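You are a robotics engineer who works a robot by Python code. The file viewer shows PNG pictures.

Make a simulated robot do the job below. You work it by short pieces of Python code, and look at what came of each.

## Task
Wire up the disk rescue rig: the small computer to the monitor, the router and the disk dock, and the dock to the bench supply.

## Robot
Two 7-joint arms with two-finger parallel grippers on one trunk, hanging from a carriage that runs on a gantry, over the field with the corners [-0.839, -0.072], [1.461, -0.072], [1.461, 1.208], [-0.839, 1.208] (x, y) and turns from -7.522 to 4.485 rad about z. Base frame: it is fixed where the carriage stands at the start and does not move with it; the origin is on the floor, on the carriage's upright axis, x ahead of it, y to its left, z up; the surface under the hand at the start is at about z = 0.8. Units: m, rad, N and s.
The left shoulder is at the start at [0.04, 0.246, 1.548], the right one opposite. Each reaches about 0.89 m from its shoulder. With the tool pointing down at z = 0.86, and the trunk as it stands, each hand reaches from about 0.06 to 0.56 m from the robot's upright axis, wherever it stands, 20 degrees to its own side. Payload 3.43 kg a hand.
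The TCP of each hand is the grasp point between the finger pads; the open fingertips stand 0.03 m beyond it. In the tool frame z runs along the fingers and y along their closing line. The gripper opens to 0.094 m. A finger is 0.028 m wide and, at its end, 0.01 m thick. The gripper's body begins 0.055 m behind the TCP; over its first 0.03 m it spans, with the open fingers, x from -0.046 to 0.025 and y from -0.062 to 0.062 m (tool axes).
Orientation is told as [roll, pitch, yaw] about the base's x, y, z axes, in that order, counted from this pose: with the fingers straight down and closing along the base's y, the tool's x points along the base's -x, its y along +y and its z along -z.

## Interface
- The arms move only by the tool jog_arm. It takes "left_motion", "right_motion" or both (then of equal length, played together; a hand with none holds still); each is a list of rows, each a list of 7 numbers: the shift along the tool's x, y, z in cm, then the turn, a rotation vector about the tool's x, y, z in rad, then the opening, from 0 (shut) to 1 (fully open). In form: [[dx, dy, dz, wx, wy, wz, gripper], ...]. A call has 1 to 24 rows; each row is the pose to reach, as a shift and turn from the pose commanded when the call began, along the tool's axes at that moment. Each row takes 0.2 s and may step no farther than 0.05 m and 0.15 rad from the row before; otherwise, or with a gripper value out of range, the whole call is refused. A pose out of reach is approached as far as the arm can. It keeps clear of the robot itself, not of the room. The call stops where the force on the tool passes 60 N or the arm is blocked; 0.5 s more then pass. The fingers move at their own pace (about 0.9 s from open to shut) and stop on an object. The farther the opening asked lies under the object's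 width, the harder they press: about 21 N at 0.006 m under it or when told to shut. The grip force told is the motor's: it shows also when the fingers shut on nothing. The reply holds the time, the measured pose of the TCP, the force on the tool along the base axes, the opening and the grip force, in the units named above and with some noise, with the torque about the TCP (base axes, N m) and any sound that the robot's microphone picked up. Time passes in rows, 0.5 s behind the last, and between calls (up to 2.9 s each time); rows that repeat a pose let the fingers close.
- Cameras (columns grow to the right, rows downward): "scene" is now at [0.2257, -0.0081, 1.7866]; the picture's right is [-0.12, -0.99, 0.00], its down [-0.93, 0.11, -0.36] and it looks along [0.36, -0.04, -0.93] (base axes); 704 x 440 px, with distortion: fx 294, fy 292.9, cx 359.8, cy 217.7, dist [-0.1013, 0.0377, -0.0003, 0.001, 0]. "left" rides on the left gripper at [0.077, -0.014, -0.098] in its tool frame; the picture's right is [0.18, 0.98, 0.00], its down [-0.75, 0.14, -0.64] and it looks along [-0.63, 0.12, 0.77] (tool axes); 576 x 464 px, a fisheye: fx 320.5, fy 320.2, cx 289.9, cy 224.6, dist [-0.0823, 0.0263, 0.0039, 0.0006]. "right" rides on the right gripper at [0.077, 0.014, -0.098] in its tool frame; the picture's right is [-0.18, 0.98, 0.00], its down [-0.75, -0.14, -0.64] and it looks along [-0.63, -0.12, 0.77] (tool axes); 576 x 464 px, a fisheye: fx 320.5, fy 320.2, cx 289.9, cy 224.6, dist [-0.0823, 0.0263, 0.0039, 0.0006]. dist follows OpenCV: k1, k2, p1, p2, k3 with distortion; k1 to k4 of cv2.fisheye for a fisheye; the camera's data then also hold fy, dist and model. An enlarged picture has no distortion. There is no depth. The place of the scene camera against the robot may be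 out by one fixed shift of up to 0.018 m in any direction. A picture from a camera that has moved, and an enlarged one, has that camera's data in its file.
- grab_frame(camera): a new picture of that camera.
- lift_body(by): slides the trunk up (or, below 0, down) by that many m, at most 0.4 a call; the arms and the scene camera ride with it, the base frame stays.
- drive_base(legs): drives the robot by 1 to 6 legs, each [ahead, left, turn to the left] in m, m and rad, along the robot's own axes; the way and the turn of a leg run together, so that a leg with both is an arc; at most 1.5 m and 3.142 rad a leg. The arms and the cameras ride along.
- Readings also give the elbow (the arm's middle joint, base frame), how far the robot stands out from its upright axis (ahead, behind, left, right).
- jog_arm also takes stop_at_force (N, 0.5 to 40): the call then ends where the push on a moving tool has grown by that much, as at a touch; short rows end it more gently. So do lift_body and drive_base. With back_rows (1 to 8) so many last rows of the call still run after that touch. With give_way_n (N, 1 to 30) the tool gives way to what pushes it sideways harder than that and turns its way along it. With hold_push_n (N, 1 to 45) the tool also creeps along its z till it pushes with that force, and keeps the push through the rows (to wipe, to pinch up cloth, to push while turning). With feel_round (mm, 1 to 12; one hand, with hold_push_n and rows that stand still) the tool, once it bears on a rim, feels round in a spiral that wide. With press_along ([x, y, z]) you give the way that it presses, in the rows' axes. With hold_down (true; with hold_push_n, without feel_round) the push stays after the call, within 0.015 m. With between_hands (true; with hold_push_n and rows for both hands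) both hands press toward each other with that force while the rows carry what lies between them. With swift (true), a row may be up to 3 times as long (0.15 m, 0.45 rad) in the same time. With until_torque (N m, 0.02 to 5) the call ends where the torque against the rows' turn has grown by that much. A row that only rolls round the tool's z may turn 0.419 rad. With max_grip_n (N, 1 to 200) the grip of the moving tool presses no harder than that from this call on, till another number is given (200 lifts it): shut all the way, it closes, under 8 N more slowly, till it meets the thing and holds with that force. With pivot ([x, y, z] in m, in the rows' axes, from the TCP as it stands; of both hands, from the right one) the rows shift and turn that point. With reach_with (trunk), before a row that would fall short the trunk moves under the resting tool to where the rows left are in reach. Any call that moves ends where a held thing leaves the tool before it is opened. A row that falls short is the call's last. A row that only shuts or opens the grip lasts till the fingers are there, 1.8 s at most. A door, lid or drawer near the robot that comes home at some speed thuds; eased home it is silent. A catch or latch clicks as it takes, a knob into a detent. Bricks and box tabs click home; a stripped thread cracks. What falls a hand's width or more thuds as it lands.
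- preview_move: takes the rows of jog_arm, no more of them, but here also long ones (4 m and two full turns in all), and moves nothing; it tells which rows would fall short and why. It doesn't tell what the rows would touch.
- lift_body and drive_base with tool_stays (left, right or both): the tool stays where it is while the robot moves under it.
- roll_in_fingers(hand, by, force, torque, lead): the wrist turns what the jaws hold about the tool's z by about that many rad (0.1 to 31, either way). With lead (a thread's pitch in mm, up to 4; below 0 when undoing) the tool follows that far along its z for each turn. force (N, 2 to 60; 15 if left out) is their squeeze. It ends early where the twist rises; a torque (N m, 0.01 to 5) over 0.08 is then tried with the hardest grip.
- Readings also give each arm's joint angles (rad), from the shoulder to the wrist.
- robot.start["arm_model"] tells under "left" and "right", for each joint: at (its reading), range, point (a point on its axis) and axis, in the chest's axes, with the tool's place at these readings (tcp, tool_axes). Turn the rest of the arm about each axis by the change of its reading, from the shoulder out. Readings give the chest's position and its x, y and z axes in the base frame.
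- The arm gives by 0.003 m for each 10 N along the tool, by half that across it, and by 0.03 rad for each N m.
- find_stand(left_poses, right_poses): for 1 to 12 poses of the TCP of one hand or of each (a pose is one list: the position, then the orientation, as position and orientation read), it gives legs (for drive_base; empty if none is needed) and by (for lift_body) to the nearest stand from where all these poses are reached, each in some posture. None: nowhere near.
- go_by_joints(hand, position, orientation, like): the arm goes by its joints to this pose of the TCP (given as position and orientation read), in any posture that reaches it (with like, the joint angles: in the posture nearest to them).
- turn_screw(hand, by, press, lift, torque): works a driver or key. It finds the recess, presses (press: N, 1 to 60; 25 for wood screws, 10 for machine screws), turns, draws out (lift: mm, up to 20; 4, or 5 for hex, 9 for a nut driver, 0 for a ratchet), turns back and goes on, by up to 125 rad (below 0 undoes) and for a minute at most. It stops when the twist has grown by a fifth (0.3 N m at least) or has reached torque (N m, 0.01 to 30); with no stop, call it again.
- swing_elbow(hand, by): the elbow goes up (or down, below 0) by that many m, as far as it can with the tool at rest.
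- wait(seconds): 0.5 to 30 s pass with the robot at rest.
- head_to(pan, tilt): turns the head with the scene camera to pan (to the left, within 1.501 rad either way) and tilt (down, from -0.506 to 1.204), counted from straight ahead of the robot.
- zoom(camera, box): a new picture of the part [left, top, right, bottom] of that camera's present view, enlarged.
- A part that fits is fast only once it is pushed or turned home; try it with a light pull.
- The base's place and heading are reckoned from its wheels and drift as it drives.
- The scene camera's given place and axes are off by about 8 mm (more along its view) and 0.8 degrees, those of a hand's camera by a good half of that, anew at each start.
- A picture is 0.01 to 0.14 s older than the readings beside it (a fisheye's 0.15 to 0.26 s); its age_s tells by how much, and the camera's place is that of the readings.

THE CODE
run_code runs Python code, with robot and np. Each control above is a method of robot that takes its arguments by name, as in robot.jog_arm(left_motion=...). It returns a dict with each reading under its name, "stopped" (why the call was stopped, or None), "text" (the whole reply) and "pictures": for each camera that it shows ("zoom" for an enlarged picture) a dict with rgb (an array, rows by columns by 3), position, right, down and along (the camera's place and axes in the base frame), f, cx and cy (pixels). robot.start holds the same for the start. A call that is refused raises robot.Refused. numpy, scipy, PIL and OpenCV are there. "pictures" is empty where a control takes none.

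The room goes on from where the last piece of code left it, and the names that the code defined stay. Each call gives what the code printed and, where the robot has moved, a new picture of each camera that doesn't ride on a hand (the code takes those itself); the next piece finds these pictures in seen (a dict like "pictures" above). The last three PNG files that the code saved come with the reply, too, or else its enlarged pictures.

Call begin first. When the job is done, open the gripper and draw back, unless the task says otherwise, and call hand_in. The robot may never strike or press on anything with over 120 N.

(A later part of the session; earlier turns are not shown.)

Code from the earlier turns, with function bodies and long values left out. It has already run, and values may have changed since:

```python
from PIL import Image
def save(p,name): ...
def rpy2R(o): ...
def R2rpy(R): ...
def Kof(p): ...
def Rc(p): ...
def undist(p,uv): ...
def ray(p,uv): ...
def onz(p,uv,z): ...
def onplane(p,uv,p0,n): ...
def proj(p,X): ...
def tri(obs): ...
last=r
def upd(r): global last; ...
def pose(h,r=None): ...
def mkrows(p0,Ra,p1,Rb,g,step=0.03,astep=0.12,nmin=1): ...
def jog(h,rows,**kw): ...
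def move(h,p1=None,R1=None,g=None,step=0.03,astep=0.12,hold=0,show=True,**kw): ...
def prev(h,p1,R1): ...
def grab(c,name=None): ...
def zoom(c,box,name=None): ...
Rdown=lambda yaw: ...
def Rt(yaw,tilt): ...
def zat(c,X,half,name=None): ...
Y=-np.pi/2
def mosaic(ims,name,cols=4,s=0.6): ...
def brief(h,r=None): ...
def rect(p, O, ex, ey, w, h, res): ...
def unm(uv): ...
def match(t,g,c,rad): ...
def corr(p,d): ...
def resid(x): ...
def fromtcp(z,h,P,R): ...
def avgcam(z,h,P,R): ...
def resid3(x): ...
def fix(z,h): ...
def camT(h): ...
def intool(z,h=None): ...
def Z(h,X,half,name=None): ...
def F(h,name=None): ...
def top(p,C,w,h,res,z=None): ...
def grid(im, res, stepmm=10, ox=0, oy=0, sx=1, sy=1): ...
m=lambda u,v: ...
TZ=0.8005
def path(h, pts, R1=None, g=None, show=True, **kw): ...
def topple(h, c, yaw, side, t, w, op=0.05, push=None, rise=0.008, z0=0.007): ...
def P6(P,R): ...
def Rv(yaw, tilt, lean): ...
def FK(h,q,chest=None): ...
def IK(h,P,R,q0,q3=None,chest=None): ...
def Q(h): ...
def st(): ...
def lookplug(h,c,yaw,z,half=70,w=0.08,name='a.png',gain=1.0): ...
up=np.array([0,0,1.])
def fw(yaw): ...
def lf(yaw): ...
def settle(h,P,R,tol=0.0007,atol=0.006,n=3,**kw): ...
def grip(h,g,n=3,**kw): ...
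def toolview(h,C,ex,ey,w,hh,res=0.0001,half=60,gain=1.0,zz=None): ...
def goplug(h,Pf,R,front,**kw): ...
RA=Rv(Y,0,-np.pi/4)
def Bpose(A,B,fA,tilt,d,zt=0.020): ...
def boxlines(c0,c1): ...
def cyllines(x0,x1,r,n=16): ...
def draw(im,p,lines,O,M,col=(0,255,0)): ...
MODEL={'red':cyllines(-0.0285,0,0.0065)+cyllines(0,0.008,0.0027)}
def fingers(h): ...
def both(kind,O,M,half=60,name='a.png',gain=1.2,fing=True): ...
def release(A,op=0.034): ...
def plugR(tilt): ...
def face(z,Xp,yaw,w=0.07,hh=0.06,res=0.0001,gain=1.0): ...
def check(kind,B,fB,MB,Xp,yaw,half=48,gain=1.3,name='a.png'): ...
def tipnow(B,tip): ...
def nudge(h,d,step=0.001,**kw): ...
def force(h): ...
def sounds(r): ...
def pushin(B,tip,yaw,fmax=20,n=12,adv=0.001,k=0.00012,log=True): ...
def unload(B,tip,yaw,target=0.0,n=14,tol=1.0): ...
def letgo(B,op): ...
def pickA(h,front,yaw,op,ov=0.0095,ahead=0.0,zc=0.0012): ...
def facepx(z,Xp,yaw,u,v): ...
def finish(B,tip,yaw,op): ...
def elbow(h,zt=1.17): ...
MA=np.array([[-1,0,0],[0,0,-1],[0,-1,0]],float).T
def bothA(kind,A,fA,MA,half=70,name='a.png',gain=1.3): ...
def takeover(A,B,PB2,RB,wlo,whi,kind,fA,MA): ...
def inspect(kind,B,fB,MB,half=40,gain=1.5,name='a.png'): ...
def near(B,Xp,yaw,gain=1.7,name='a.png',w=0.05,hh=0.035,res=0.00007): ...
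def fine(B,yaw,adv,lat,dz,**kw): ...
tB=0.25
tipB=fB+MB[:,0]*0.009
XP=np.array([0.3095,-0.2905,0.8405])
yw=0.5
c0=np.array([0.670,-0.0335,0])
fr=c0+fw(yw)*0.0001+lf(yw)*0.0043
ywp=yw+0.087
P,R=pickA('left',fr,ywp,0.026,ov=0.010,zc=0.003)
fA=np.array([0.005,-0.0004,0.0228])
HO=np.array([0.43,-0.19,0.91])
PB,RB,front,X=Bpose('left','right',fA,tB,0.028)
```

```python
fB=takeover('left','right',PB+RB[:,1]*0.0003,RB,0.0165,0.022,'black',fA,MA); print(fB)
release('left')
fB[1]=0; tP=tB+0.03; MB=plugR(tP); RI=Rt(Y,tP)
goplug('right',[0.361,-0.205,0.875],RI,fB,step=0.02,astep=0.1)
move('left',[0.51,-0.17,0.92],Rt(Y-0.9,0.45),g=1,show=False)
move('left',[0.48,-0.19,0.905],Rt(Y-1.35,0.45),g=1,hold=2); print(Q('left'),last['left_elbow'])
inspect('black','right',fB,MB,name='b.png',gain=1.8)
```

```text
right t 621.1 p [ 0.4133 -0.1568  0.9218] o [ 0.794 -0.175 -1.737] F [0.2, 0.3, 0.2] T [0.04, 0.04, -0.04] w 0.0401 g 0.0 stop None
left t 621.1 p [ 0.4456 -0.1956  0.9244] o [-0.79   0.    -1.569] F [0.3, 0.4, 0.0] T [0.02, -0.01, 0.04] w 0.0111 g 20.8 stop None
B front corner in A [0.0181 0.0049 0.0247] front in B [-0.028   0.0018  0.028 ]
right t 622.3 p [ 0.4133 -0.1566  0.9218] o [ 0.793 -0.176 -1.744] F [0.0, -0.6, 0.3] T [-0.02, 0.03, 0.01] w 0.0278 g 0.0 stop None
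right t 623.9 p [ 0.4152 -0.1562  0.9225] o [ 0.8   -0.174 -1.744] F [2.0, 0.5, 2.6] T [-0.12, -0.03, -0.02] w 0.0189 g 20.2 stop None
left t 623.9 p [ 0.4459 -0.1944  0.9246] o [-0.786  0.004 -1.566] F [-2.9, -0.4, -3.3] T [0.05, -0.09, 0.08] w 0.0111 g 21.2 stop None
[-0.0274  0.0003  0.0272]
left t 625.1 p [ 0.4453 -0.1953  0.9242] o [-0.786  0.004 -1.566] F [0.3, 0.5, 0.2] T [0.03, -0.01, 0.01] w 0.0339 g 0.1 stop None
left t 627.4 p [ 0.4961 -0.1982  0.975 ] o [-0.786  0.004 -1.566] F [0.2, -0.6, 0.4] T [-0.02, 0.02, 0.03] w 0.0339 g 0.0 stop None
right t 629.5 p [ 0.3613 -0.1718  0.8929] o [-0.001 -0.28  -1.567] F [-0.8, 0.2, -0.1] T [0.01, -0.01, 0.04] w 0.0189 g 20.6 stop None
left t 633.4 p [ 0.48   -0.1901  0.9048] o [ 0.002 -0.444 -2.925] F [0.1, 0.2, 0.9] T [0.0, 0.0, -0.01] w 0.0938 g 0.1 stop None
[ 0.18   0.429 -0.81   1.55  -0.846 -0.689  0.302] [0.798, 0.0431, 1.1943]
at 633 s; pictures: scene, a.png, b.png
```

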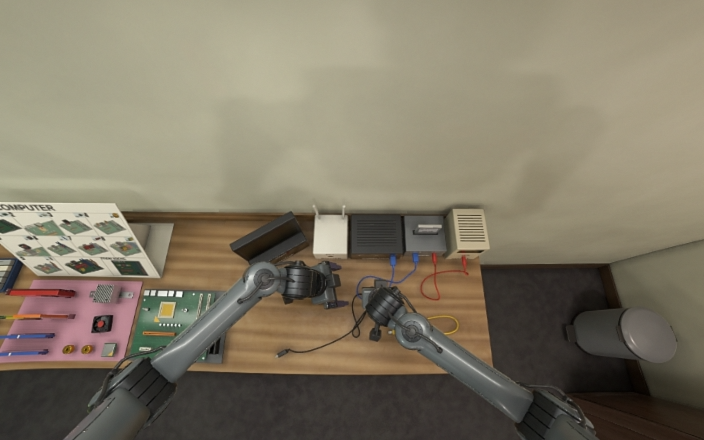

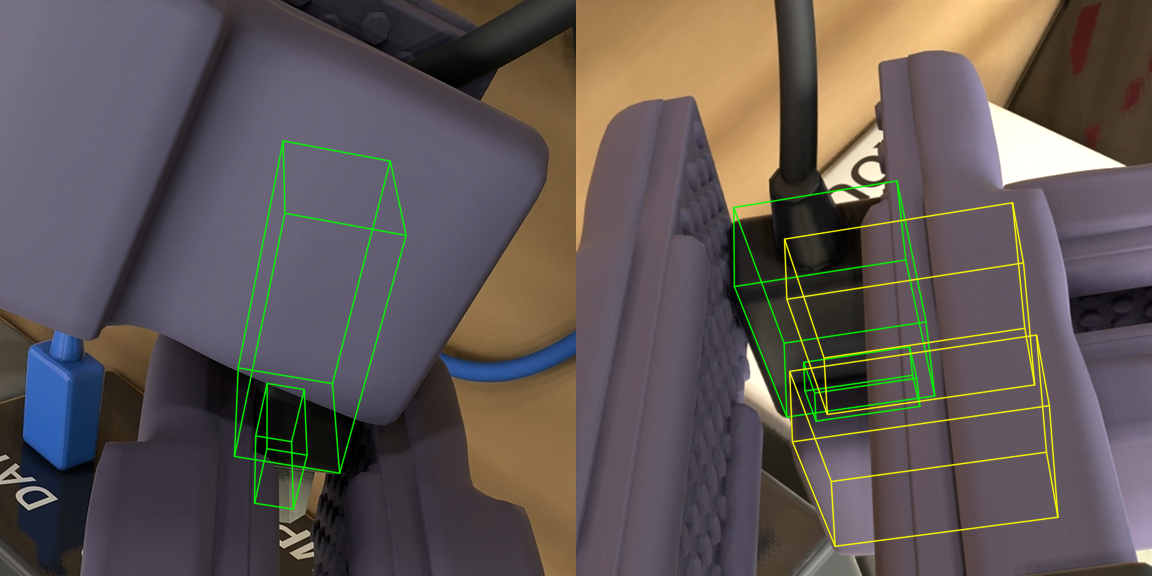

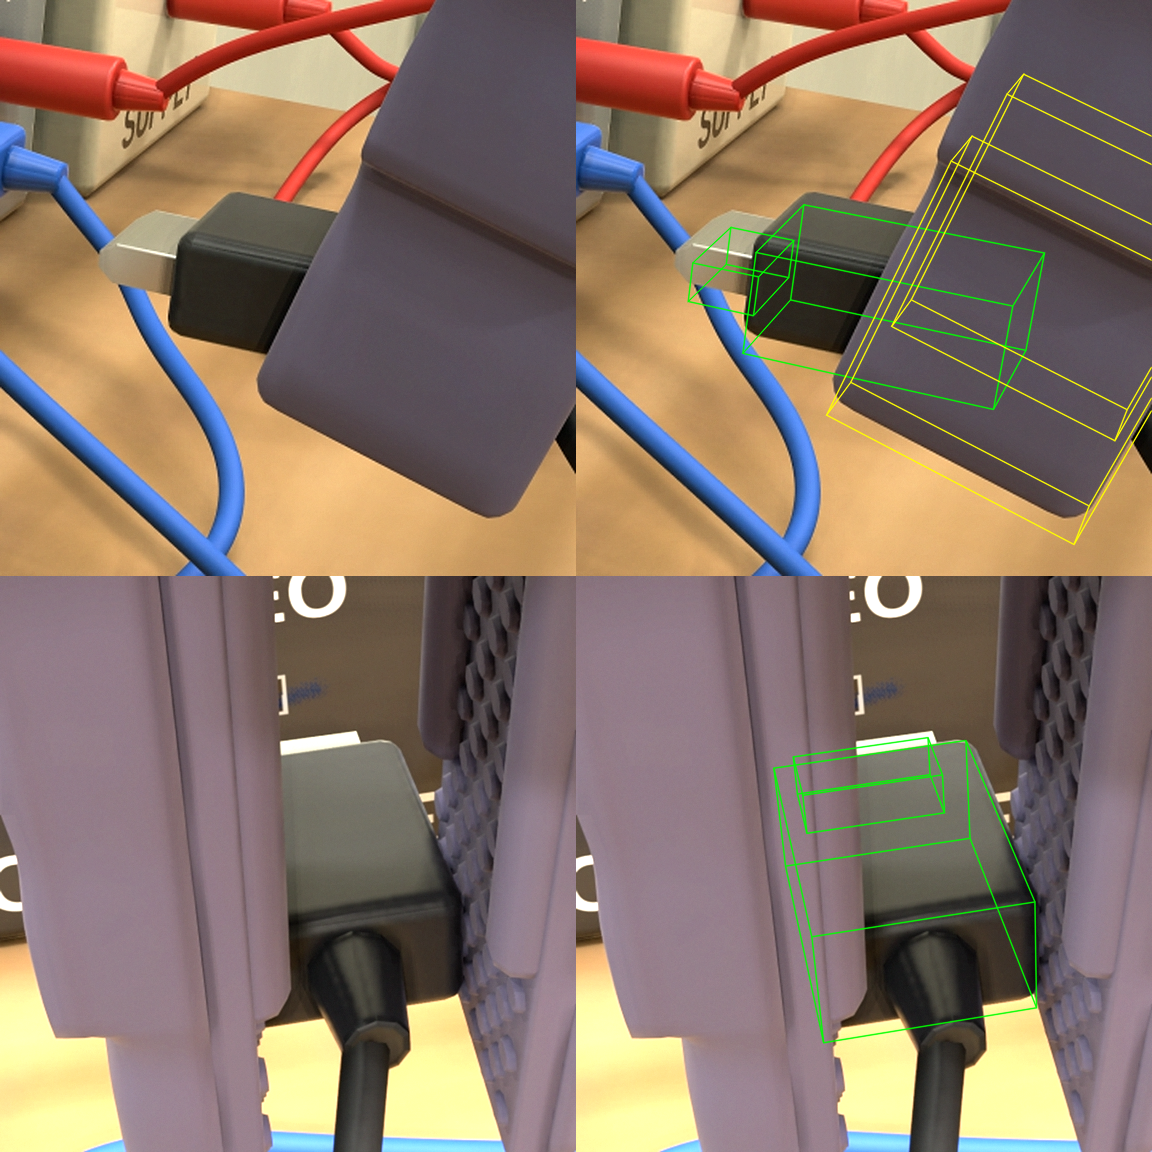

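```python
tipB=fB+MB[:,0]*0.009
XP=np.array([0.3603,-0.291,0.8403])
move('left',XP+[0.165,0.095,0.05],Rt(Y-1.0,0.5),hold=1,step=0.015); print(Q('left'),last['left_elbow'])
goplug('right',XP+[0.0,0.025,0.003],RI,tipB,step=0.01,stop_at_force=4)
goplug('right',XP+[0,0.007,0.0],RI,tipB,step=0.004,stop_at_force=3,hold=2); print(tipnow('right',tipB))
near('right',XP,Y,w=0.06,hh=0.04,gain=2.0)
```

```text
left t 634.6 p [ 0.5246 -0.1978  0.8898] o [-0.009 -0.5   -2.564] F [-0.5, 0.1, 0.5] T [-0.01, 0.0, 0.01] w 0.0938 g 0.0 stop None
[ 0.023  0.503 -0.724  1.604 -0.579 -0.644  0.372] [0.8214, 0.0889, 1.1943]
right t 637.4 p [ 0.3597 -0.2231  0.8619] o [ 0.003 -0.282 -1.577] F [0.1, 0.8, -0.1] T [0.0, 0.01, 0.04] w 0.0189 g 21.1 stop None
right t 639.1 p [ 0.3614 -0.2401  0.8602] o [ 0.001 -0.279 -1.568] F [-0.5, -0.2, -0.6] T [0.02, 0.0, 0.04] w 0.0189 g 21.0 stop None
[ 0.3615 -0.283   0.8416]
left per mm advance: lateral 1.49 up 0.56 dist 0.166
right per mm advance: lateral 0.12 up 0.59 dist 0.151
at 639 s; pictures: scene, a.png
```

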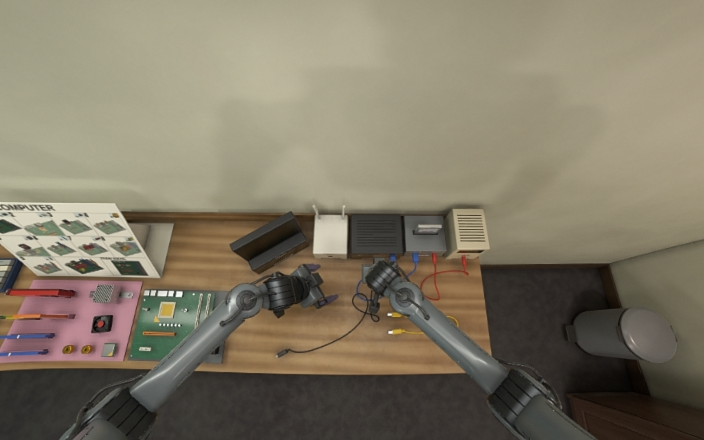

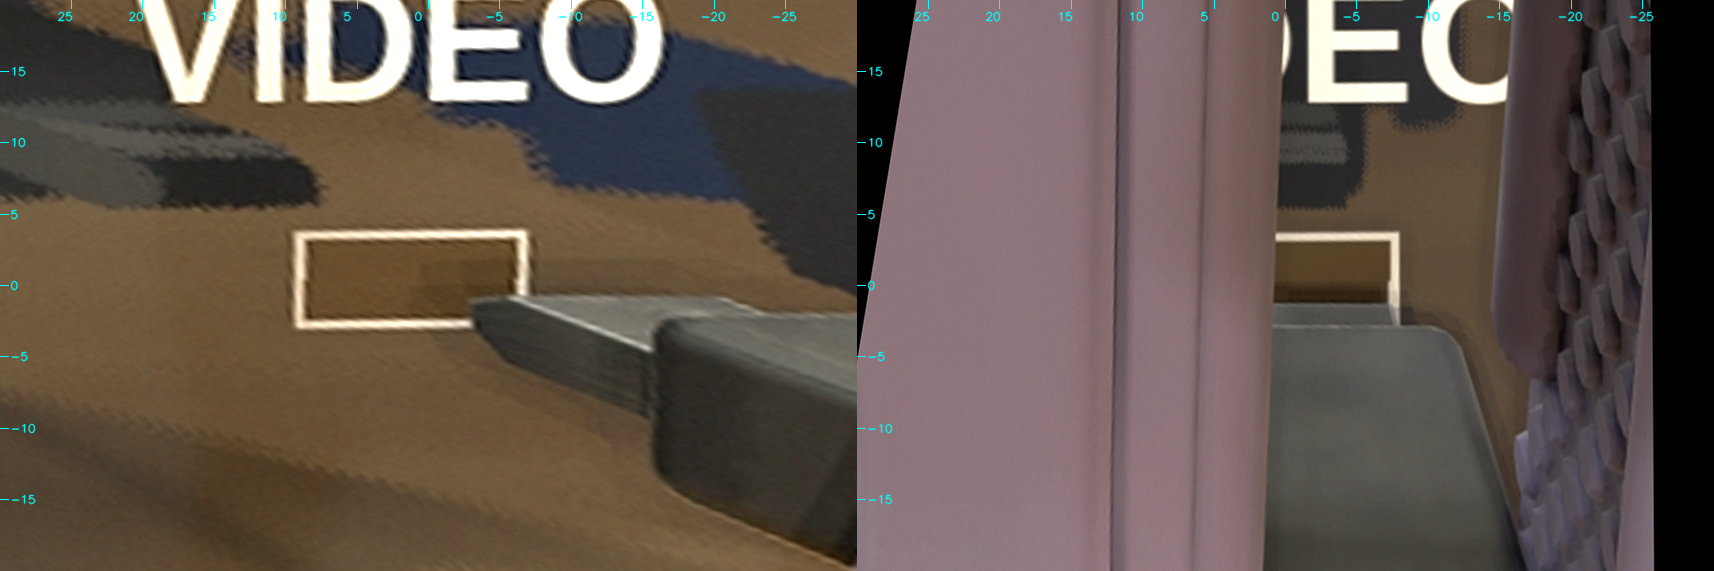

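```python
fine('right',Y,5.0,-1.3,-2.2,stop_at_force=3)
near('right',XP,Y,gain=1.8)
```

```text
right t 640.8 p [ 0.3589 -0.2463  0.8574] o [ 0.003 -0.279 -1.568] F [-0.1, 0.2, 0.4] T [0.03, -0.01, -0.03] w 0.0189 g 21.4 stop None
left per mm advance: lateral 1.49 up 0.56 dist 0.166
right per mm advance: lateral 0.10 up 0.59 dist 0.147
at 641 s; pictures: scene, a.png
```

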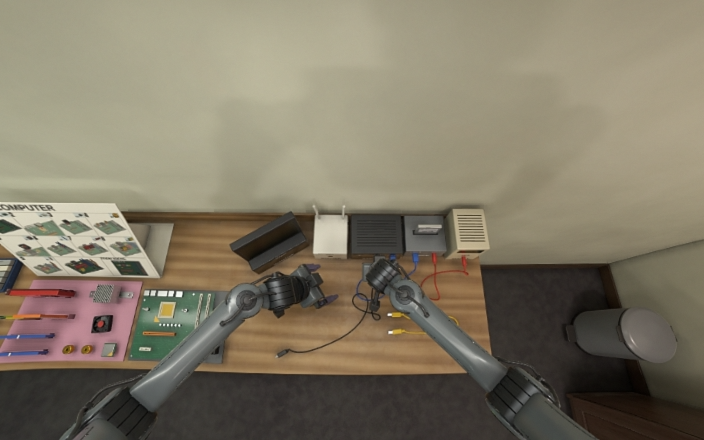

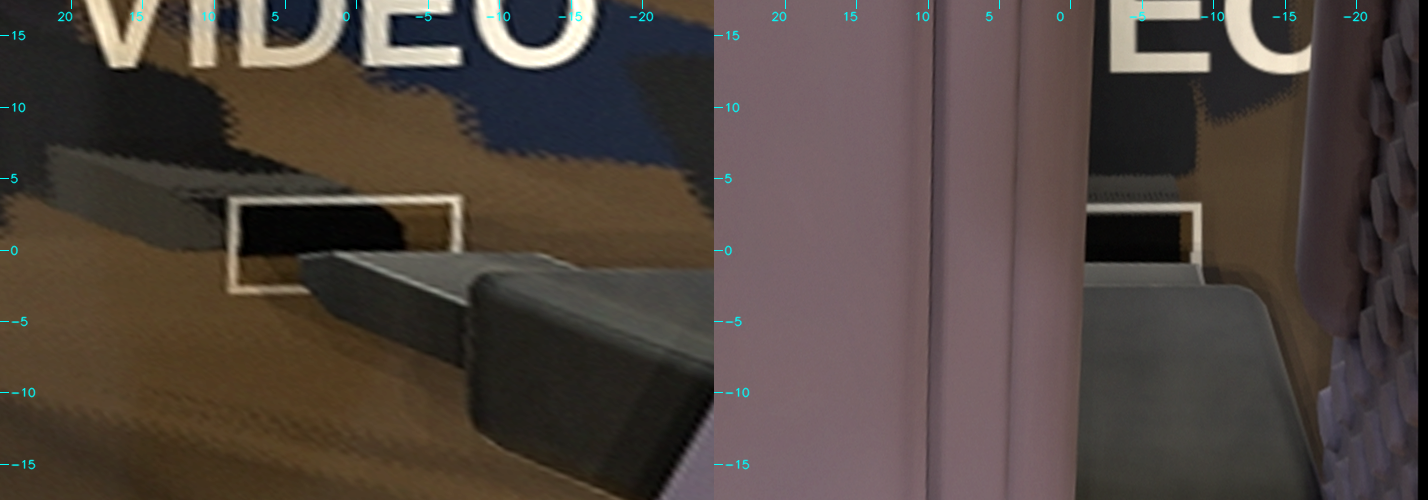

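```python
fine('right',Y,1.0,0.3,0.6,stop_at_force=3)
fine('right',Y,4.5,0,0,stop_at_force=4); print(force('right'),tipnow('right',tipB))
near('right',XP,Y,gain=1.8)
```

```text
right t 641.8 p [ 0.36   -0.2465  0.8592] o [ 0.001 -0.279 -1.568] F [-0.2, 0.0, 0.3] T [-0.03, -0.03, 0.02] w 0.0189 g 20.9 stop None
right t 643.4 p [ 0.3602 -0.2492  0.8579] o [ 0.001 -0.279 -1.568] F [-0.3, 4.1, -0.1] T [-0.02, -0.03, 0.01] w 0.0189 g 21.6 stop None
(array([0.2, 3.2, 1.2]), array([-0.01,  0.02,  0.02])) [ 0.3603 -0.2921  0.8393]
left per mm advance: lateral 1.49 up 0.56 dist 0.167
right per mm advance: lateral 0.11 up 0.61 dist 0.142
at 644 s; pictures: scene, a.png
```

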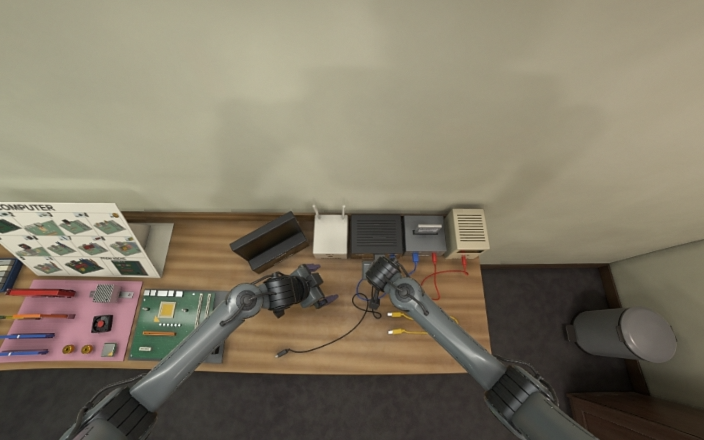

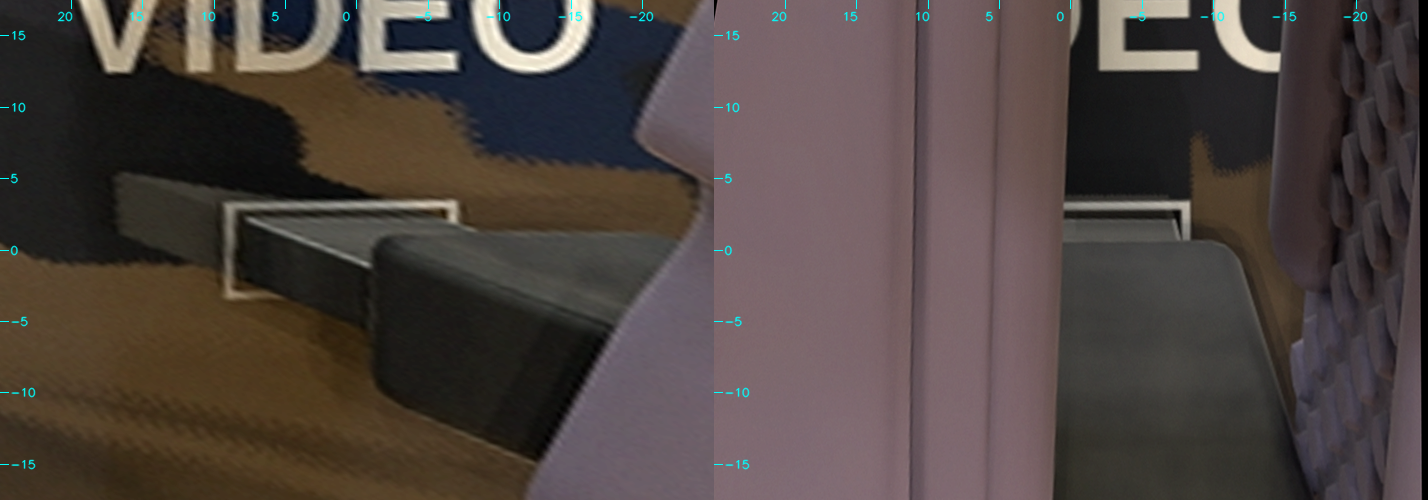

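```python
pushin('right',tipB,Y,fmax=18,n=22,adv=0.0013,k=0.00015)
near('right',XP,Y,gain=1.7)
```

```text
0 push 5.3 side 0.9 up 2.6 T [-0.02 -0.01 -0.01] tip [ 0.3599 -0.2926  0.8394] w 0.0189 []
1 push 5.5 side -0.7 up 0.5 T [0.05 0.   0.02] tip [ 0.3599 -0.2927  0.8394] w 0.0189 []
2 push 7.5 side -1.4 up 1.2 T [ 0.04  0.02 -0.02] tip [ 0.3604 -0.2941  0.8389] w 0.0189 []
3 push 7.8 side -0.6 up 1.6 T [ 0.08  0.03 -0.06] tip [ 0.3605 -0.2943  0.8389] w 0.0189 []
4 push 9.8 side 0.0 up 3.0 T [ 0.08 -0.01  0.  ] tip [ 0.3594 -0.2956  0.8389] w 0.0189 []
5 push 9.8 side -0.4 up 2.7 T [0.02 0.01 0.  ] tip [ 0.3594 -0.296   0.8389] w 0.0189 []
6 push 10.6 side 0.1 up 1.4 T [ 0.15 -0.02  0.05] tip [ 0.3605 -0.2966  0.8394] w 0.0189 []
7 push 8.5 side 1.0 up 0.1 T [ 0.2  -0.02  0.04] tip [ 0.3607 -0.2984  0.8394] w 0.0189 []
8 push 8.3 side 0.0 up 0.7 T [0.21 0.02 0.  ] tip [ 0.3609 -0.3     0.8382] w 0.0189 ['heard: snap']
9 push 10.4 side -1.1 up 0.5 T [ 0.16 -0.02 -0.01] tip [ 0.3598 -0.2997  0.8398] w 0.0189 []
10 push 14.2 side -0.3 up 1.9 T [0.16 0.03 0.05] tip [ 0.3597 -0.2997  0.8397] w 0.0189 []
11 push 16.5 side -1.7 up 2.5 T [ 0.15 -0.03  0.03] tip [ 0.3597 -0.2997  0.8397] w 0.0189 []
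12 push 15.7 side 0.5 up 0.1 T [0.21 0.02 0.05] tip [ 0.3597 -0.2997  0.8397] w 0.0189 []
13 push 18.4 side 0.7 up 1.9 T [ 0.2   0.   -0.01] tip [ 0.3597 -0.2997  0.8397] w 0.0189 []
left per mm advance: lateral 1.46 up 0.55 dist 0.171
right per mm advance: lateral 0.11 up 0.67 dist 0.133
at 664 s; pictures: scene, a.png
```

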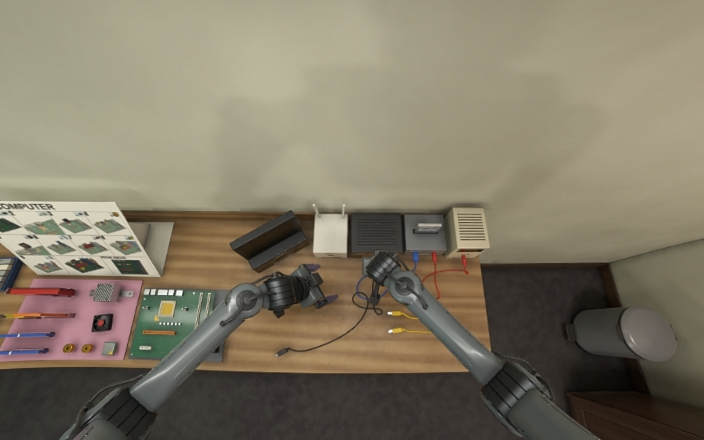

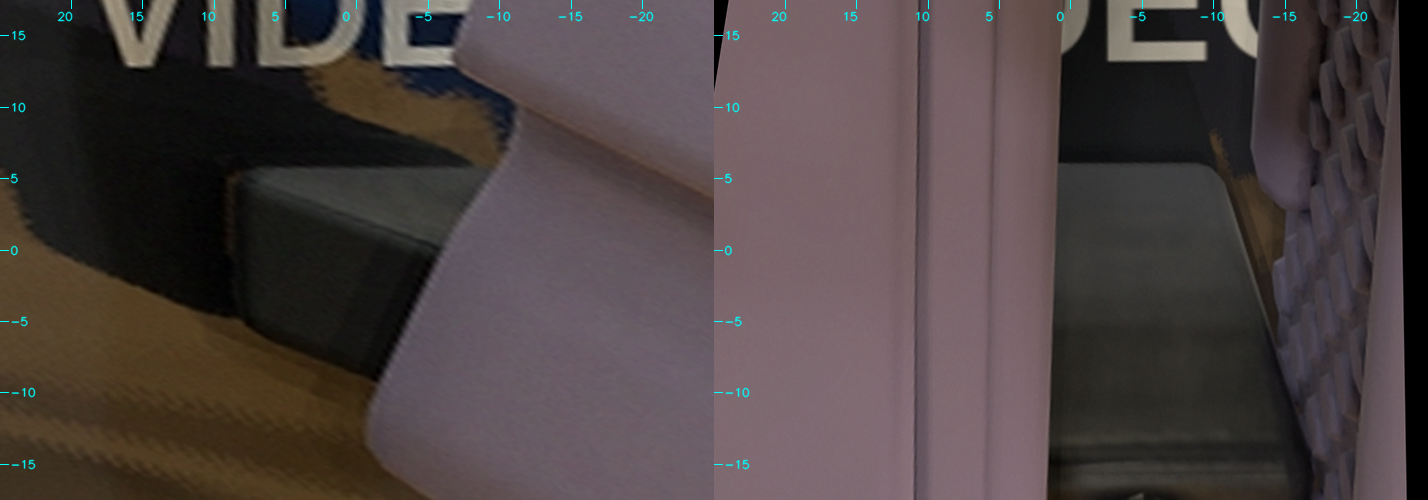

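```python
finish('right',tipB,Y,0.033)
move('right',[0.25,-0.18,0.97],Rt(Y,0.3),show=False); elbow('right',1.19)
move('right',[0.08,-0.17,0.98],Rt(Y,0.3),show=False); print(Q('right'),last['right_elbow'])
z=Z('left',XP+[0,0.02,0],70,'c.png')
for P_,R_ in (([0.32,-0.117,0.832],Rt(0,0)),([0.32,-0.066,0.832],Rt(0.1,0)),([0.32,-0.117,0.89],Rt(0,0))):
    for q3 in (-1.0,-0.6,-0.3):
        print(*IK('left',np.array(P_),R_,np.array([-0.1,-0.05,-0.6,1.5,0.7,-1.3,1.6]),q3))
zoom('scene',[300,240,500,380],'b.png');
```

```text
push 15.1 side 0.7 up 1.2 tip [ 0.3597 -0.2998  0.8397] []
 push 8.9 side 1.8 up 0.1 tip [ 0.3598 -0.2998  0.8397] []
 push 3.8 side -0.2 up 0.1 tip [ 0.3599 -0.2997  0.8397] []
 push 2.6 side 0.1 up 0.2 tip [ 0.3598 -0.2998  0.8398] []
 push 2.7 side -0.2 up -1.8 tip [ 0.3598 -0.2997  0.8397] []
 push 0.0 side -0.4 up -2.8 tip [ 0.3598 -0.2998  0.8399] []
 push 0.3 side -0.4 up -2.7 tip [ 0.3598 -0.2998  0.8399] []
 push 0.3 side 0.7 up -5.2 tip [ 0.3598 -0.2997  0.8401] []
 push 2.7 side -0.6 up -3.2 tip [ 0.3598 -0.2998  0.8403] []
 push 1.4 side -0.6 up -3.4 tip [ 0.3598 -0.2998  0.8402] []
 push -1.5 side -0.8 up -1.1 tip [ 0.3598 -0.2997  0.8403] []
 push -1.9 side -0.6 up 0.4 tip [ 0.3597 -0.2998  0.8403] []
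 push -0.9 side 0.4 up 0.0 tip [ 0.3597 -0.2998  0.8403] []
 push -4.2 side -1.0 up -1.1 tip [ 0.3599 -0.2997  0.8403] []
 push -3.1 side 0.5 up -0.7 tip [ 0.3599 -0.2997  0.8403] []
 push 0.3 side 2.0 up 0.0 tip [ 0.3596 -0.2997  0.8402] []
 push 5.1 side -0.6 up -0.4 tip [ 0.3597 -0.2997  0.8402] []
 push 2.9 side 1.2 up 0.2 tip [ 0.3597 -0.2997  0.8403] []
 push 0.6 side 0.3 up 0.1 tip [ 0.3597 -0.2997  0.8403] []
right t 691.2 p [ 0.3578 -0.2573  0.8589] o [-0.007 -0.281 -1.565] F [0.0, -0.4, -0.8] T [0.03, 0.02, 0.04] w 0.0328 g 0.0 stop None
right t 693.9 p [ 0.3566 -0.2376  0.9254] o [-0.007 -0.281 -1.565] F [-0.4, 0.5, 0.6] T [0.06, 0.0, 0.02] w 0.0328 g 0.2 stop None
[-0.319  0.394 -0.382  2.012 -0.264 -1.285  0.81 ] [0.0637, 0.1801, 1.1924]
[-0.389  0.105  0.433  1.981 -1.04  -1.173  0.738] [0.1333, 0.2098, 1.1827]
[ 0.1185 -0.1701 -0.9966  1.0072 -0.0231 -1.214   2.5829] 1.8219936186083113e-07 [0.5942 0.062  1.1774]
[-0.0251 -0.3814 -0.74    0.913   0.6501 -1.0683  1.7395] 1.2999892534385767e-05 [0.5311 0.1015 1.1955]
[-0.0253 -0.3814 -0.7396  0.9133  0.6501 -1.0682  1.7391] 4.075614954345646e-05 [0.5311 0.1015 1.1955]
[-0.0552 -0.1973 -0.9987  1.0869  0.4252 -1.1927  2.2608] 1.0798630553216182e-07 [0.5843 0.1189 1.1751]
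[-0.1609 -0.3814 -0.7649  1.0022  0.7846 -1.0099  1.7166] 1.594849093480077e-05 [0.5299 0.1437 1.1965]
[-0.1611 -0.3814 -0.7645  1.0025  0.7845 -1.0098  1.7163] 4.488727900078723e-05 [0.5299 0.1438 1.1965]
[ 0.0237 -0.1693 -0.9933  1.2437  0.3993 -1.3844  2.1632] 4.711490763330544e-07 [0.594  0.093  1.1735]
[-0.0701 -0.3814 -0.8198  1.1164  0.9769 -1.1947  1.4559] 1.963448656023818e-05 [0.5292 0.117  1.1959]
[-0.0703 -0.3814 -0.8194  1.1166  0.9766 -1.1946  1.4557] 4.639221964084861e-05 [0.5292 0.1171 1.1959]
at 697 s; pictures: scene, c.png, b.png
```

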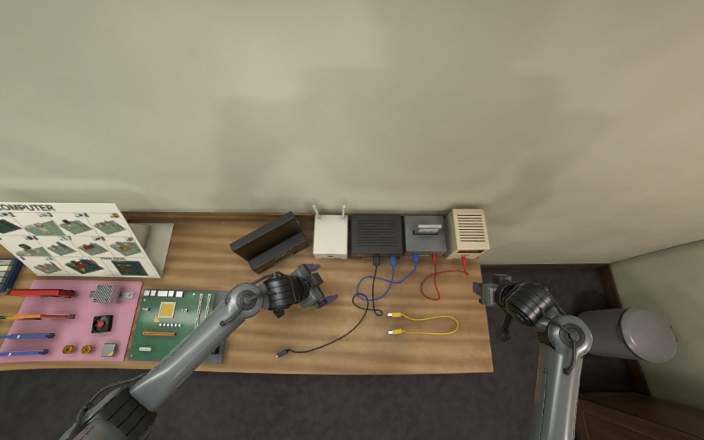

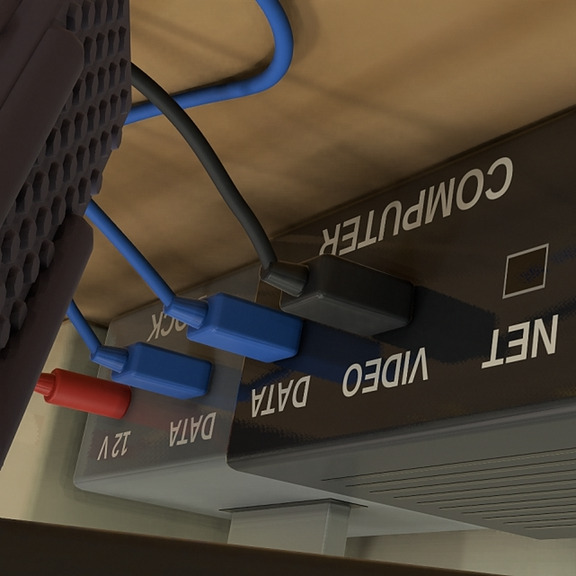

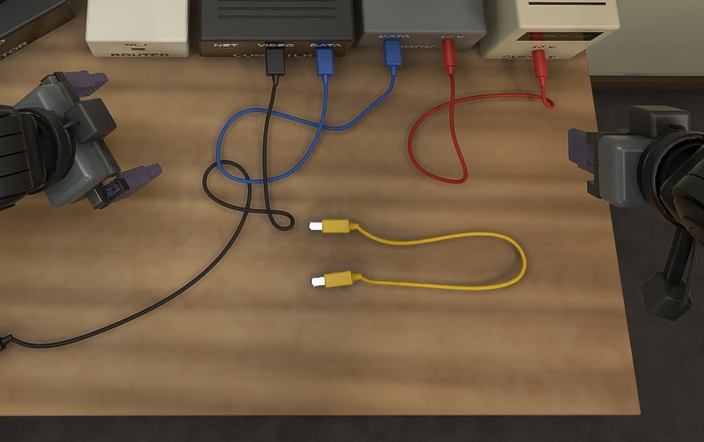

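```python
move('left',[0.62,-0.13,0.96],Rt(Y,0.3),show=False); elbow('left',1.19)
move('right',[0.24,-0.13,0.94],Rt(-0.8,0.1),show=False); print(Q('right'),last['right_elbow'])
yw=0.0; c0=np.array([0.3125,-0.1155,0])
move('right',c0+fw(yw)*0.006+up*0.895,Rt(yw,0),g=0.42,hold=2); print(Q('right'),last['right_elbow'])
zz=lookplug('right',c0,yw,TZ+0.017,w=0.1,half=80); F('right','b.png');
```

```text
[-0.456  0.419 -0.456  2.068  0.11  -1.215  0.492] [0.7983, 0.2373, 1.2036]
[-0.33   0.171 -0.051  1.894 -1.138 -1.342  0.483] [0.1285, 0.188, 1.1762]
right t 704.4 p [ 0.3183 -0.1143  0.8953] o [ 0.001  0.003 -0.005] F [0.2, 0.3, -0.9] T [-0.02, -0.01, 0.04] w 0.0387 g 0.1 stop None
[-0.061  0.33  -0.595  1.676 -1.066 -1.302  0.134] [0.0898, 0.1034, 1.1739]
at 704 s; pictures: scene, a.png, b.png
```

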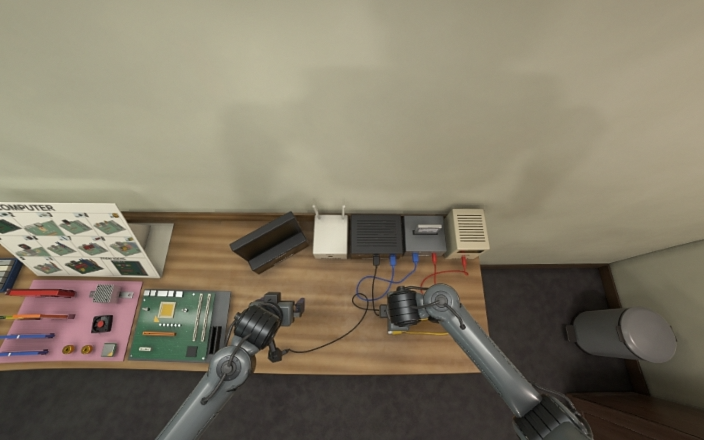

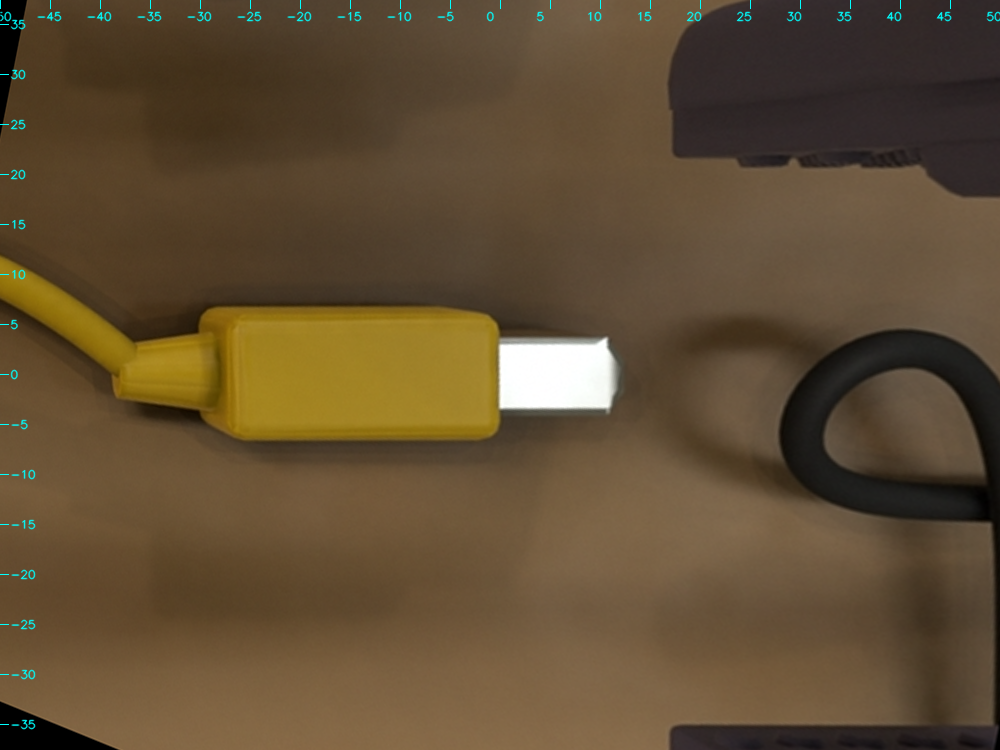

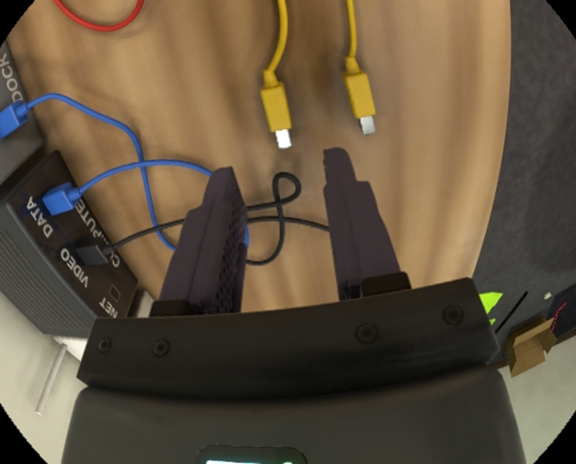

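```python
fr=c0+fw(yw)*-0.0001+lf(yw)*-0.0002; ywp=yw
P,R=pickA('right',fr,ywp,0.028,ov=0.010,zc=0.002); print(Q('right'))
Image.fromarray(toolview('right',[0.005,0,0.015],[-1,0,0],[0,-1,0],0.09,0.05,half=80,gain=1.3)).save('a.png')
```

```text
right t 708.5 p [ 0.3175 -0.1159  0.8323] o [0.001 0.002 0.003] F [0.6, -0.3, 0.9] T [0.0, 0.04, 0.01] w 0.028 g 0.1 stop None
[ 0.059  0.4   -0.859  1.478 -0.724 -1.105 -0.002]
at 709 s; pictures: scene, a.png
```

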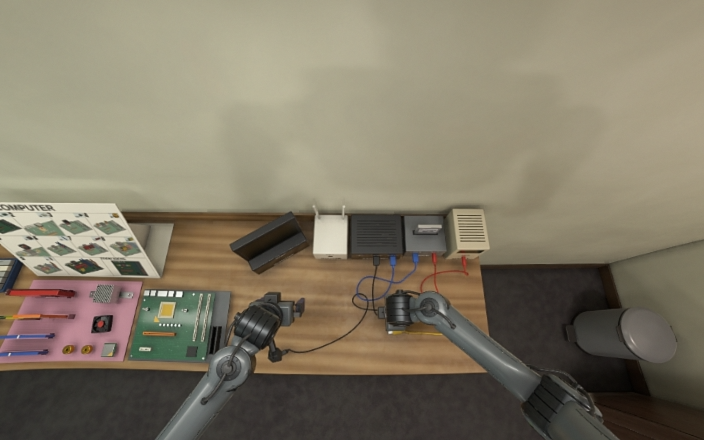

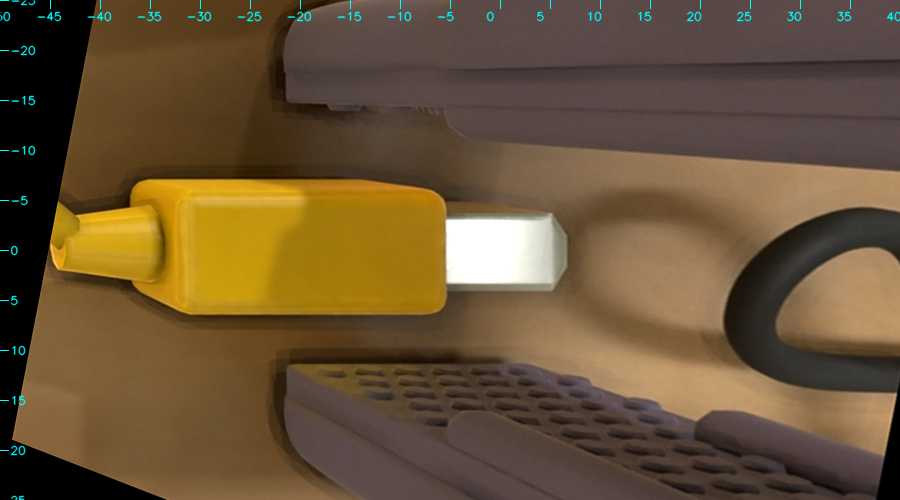

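```python
grip('right',0,4)
move('right',pose('right')[0]+up*0.06,R,step=0.01)
fA=np.array([0.0055,0.0,0.0232])
goplug('right',[0.35,-0.15,0.92],Rt(-0.7,0),fA,step=0.02,astep=0.08); print(Q('right'),last['right_elbow'])
goplug('right',[0.38,-0.18,0.93],Rt(-1.4,0),fA,step=0.02,astep=0.08); print(Q('right'),last['right_elbow'])
Image.fromarray(toolview('right',[0.015,0,0.015],[-1,0,0],[0,-1,0],0.07,0.04,half=70,gain=1.2)).save('b.png')
HO=np.array([0.42,-0.19,0.92]); RAr=Rv(Y,0,np.pi/4)
prev('right',HO-RAr@fA,RAr)
goplug('right',HO,RAr,fA,step=0.02,astep=0.08); print(Q('right'),last['right_elbow'])
MODEL['yellow']=boxlines((-0.027,-0.0083,-0.0064),(0,0.0083,0.0064))+boxlines((0,-0.00585,-0.004),(0.011,0.00585,0.004))
PB,RB,front,X=Bpose('right','left',fA,tB,0.0275); print(PB,R2rpy(RB),R2rpy(Rv(Y,tB,-np.pi/4)))
move('left',PB-RB[:,2]*0.10,RB,g=0.038/0.094)
move('left',PB-RB[:,2]*0.03,RB,step=0.012,hold=1); print(Q('left'),last['left_elbow'])
zs=bothA('yellow','right',fA,MA,gain=1.2)
```

```text
right t 710.1 p [ 0.3174 -0.1158  0.8323] o [0.001 0.002 0.003] F [0.1, -0.5, -0.5] T [0.0, 0.0, 0.02] w 0.0121 g 20.9 stop None
right t 711.8 p [ 0.3187 -0.1162  0.8926] o [0.001 0.001 0.003] F [-0.5, -0.6, 0.1] T [-0.01, 0.02, 0.02] w 0.0121 g 21.2 stop None
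right t 714.1 p [ 0.3534 -0.1536  0.9429] o [ 0.005 -0.003 -0.704] F [0.0, -0.1, -0.4] T [0.02, 0.0, 0.0] w 0.0121 g 21.3 stop None
[-0.154  0.045 -0.339  1.737 -0.925 -1.576  0.419] [0.1777, 0.1351, 1.16]
right t 716.3 p [ 0.3796 -0.1843  0.9536] o [-0.003 -0.002 -1.401] F [0.6, 0.8, -0.6] T [0.0, -0.03, -0.01] w 0.0122 g 21.2 stop None
[-0.084  0.021 -0.44   1.691 -0.559 -1.611  0.845] [0.1894, 0.1115, 1.1597]
every row is in reach
right t 719.9 p [ 0.4035 -0.1955  0.9367] o [ 0.786  0.001 -1.572] F [0.2, -0.7, -0.3] T [0.04, -0.01, 0.01] w 0.0122 g 20.7 stop None
[-0.014  0.091 -0.14   1.412 -1.281 -0.66   1.36 ] [0.1573, 0.0829, 1.1614]
[ 0.4337 -0.1576  0.9341] [-0.8004 -0.175  -1.3935] [-0.8012 -0.1758 -1.3922]
left t 722.5 p [ 0.5021 -0.1335  1.0024] o [-0.805 -0.172 -1.388] F [-0.1, 0.0, -0.9] T [-0.01, 0.01, 0.0] w 0.0382 g 0.1 stop None
left t 724.0 p [ 0.453  -0.1505  0.9558] o [-0.798 -0.172 -1.395] F [-0.1, -0.2, -0.5] T [0.05, 0.01, 0.03] w 0.0382 g 0.0 stop None
[-0.314  0.152 -0.236  1.756 -0.906 -0.611  1.22 ] [0.7185, 0.1935, 1.1741]
at 724 s; pictures: scene, b.png, a.png
```

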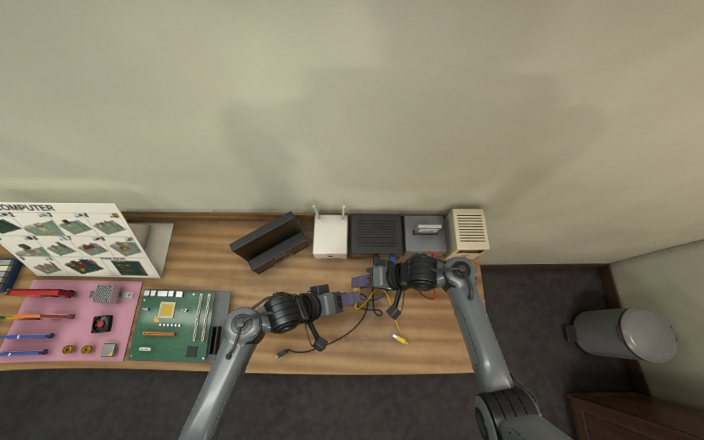

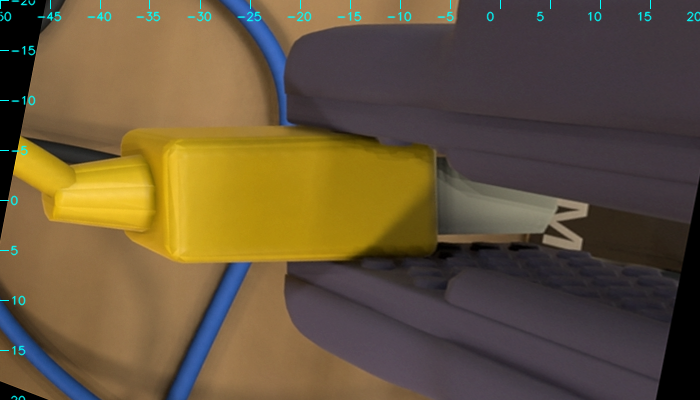

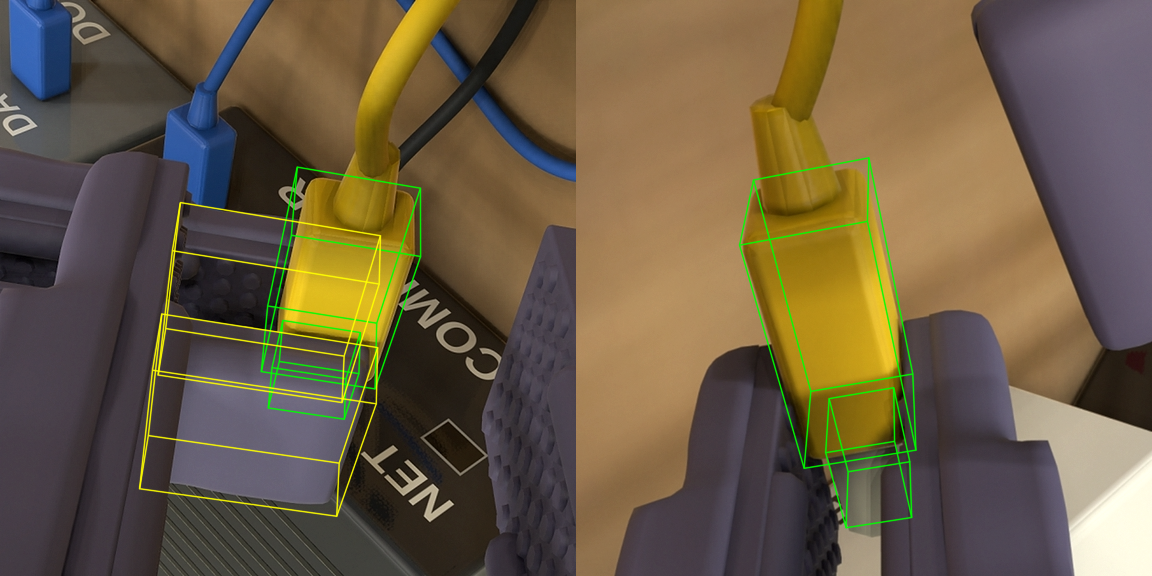

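```python
MODEL['yellow']=boxlines((-0.027,-0.0076,-0.0064),(0,0.0076,0.0064))+boxlines((0,-0.00585,-0.004),(0.011,0.00585,0.004))
fA=np.array([0.006,0.0,0.0232])
fB=takeover('right','left',PB,RB,0.0132,0.018,'yellow',fA,MA); print(fB)
release('right')
fB[1]=0; tP=tB+0.015; MB=plugR(tP); RI=Rt(Y,tP)
goplug('left',[0.44,-0.205,0.885],RI,fB,step=0.02,astep=0.1)
move('right',[0.29,-0.17,0.94],Rt(Y+0.9,0.45),g=1,show=False)
move('right',[0.32,-0.19,0.915],Rt(Y+1.35,0.45),g=1,hold=2); print(Q('right'),last['right_elbow'])
inspect('yellow','left',fB,MB,name='b.png',gain=1.2)
```

```text
left t 728.8 p [ 0.4335 -0.1566  0.9348] o [-0.798 -0.179 -1.399] F [0.5, 0.6, -0.6] T [-0.04, -0.02, -0.03] w 0.0382 g 0.1 stop None
right t 728.8 p [ 0.4045 -0.1947  0.9365] o [ 0.783  0.    -1.57 ] F [-0.6, 0.4, 0.2] T [-0.02, 0.01, 0.05] w 0.0121 g 20.8 stop None
B front corner in A [ 0.0172 -0.0063  0.0217] front in B [-0.0264  0.0016  0.0266]
left t 730.0 p [ 0.4334 -0.1568  0.9348] o [-0.798 -0.172 -1.397] F [0.8, -0.1, 0.2] T [-0.01, -0.03, -0.02] w 0.0242 g 0.0 stop None
left t 731.4 p [ 0.4341 -0.1584  0.9343] o [-0.792 -0.17  -1.396] F [2.2, -0.8, -0.1] T [0.08, -0.08, 0.05] w 0.014 g 20.9 stop None
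right t 731.4 p [ 0.4026 -0.1951  0.9376] o [ 0.784  0.002 -1.567] F [-2.1, 0.6, 2.5] T [0.08, 0.02, 0.04] w 0.0121 g 21.2 stop None
[-0.0249 -0.0017  0.0267]
right t 733.5 p [ 0.4028 -0.1945  0.9379] o [ 0.784  0.003 -1.57 ] F [0.5, 0.2, 0.6] T [0.01, 0.01, 0.03] w 0.0337 g 0.0 stop None
right t 735.7 p [ 0.3556 -0.1984  0.9854] o [ 0.784  0.003 -1.57 ] F [0.4, -0.8, 0.3] T [0.0, -0.03, 0.02] w 0.0337 g 0.1 stop None
left t 737.7 p [ 0.4404 -0.1739  0.9038] o [-0.006 -0.263 -1.567] F [-0.3, 0.1, -0.5] T [-0.04, 0.01, 0.01] w 0.0141 g 21.1 stop None
right t 741.6 p [ 0.3198 -0.1891  0.9151] o [ 0.001 -0.453 -0.223] F [-0.5, -1.2, -0.2] T [0.0, 0.01, 0.0] w 0.0939 g 0.1 stop None
[ 0.122  0.585 -0.733  1.649 -0.885 -0.599  0.342] [0.0136, 0.0511, 1.2112]
at 742 s; pictures: scene, a.png, b.png
```

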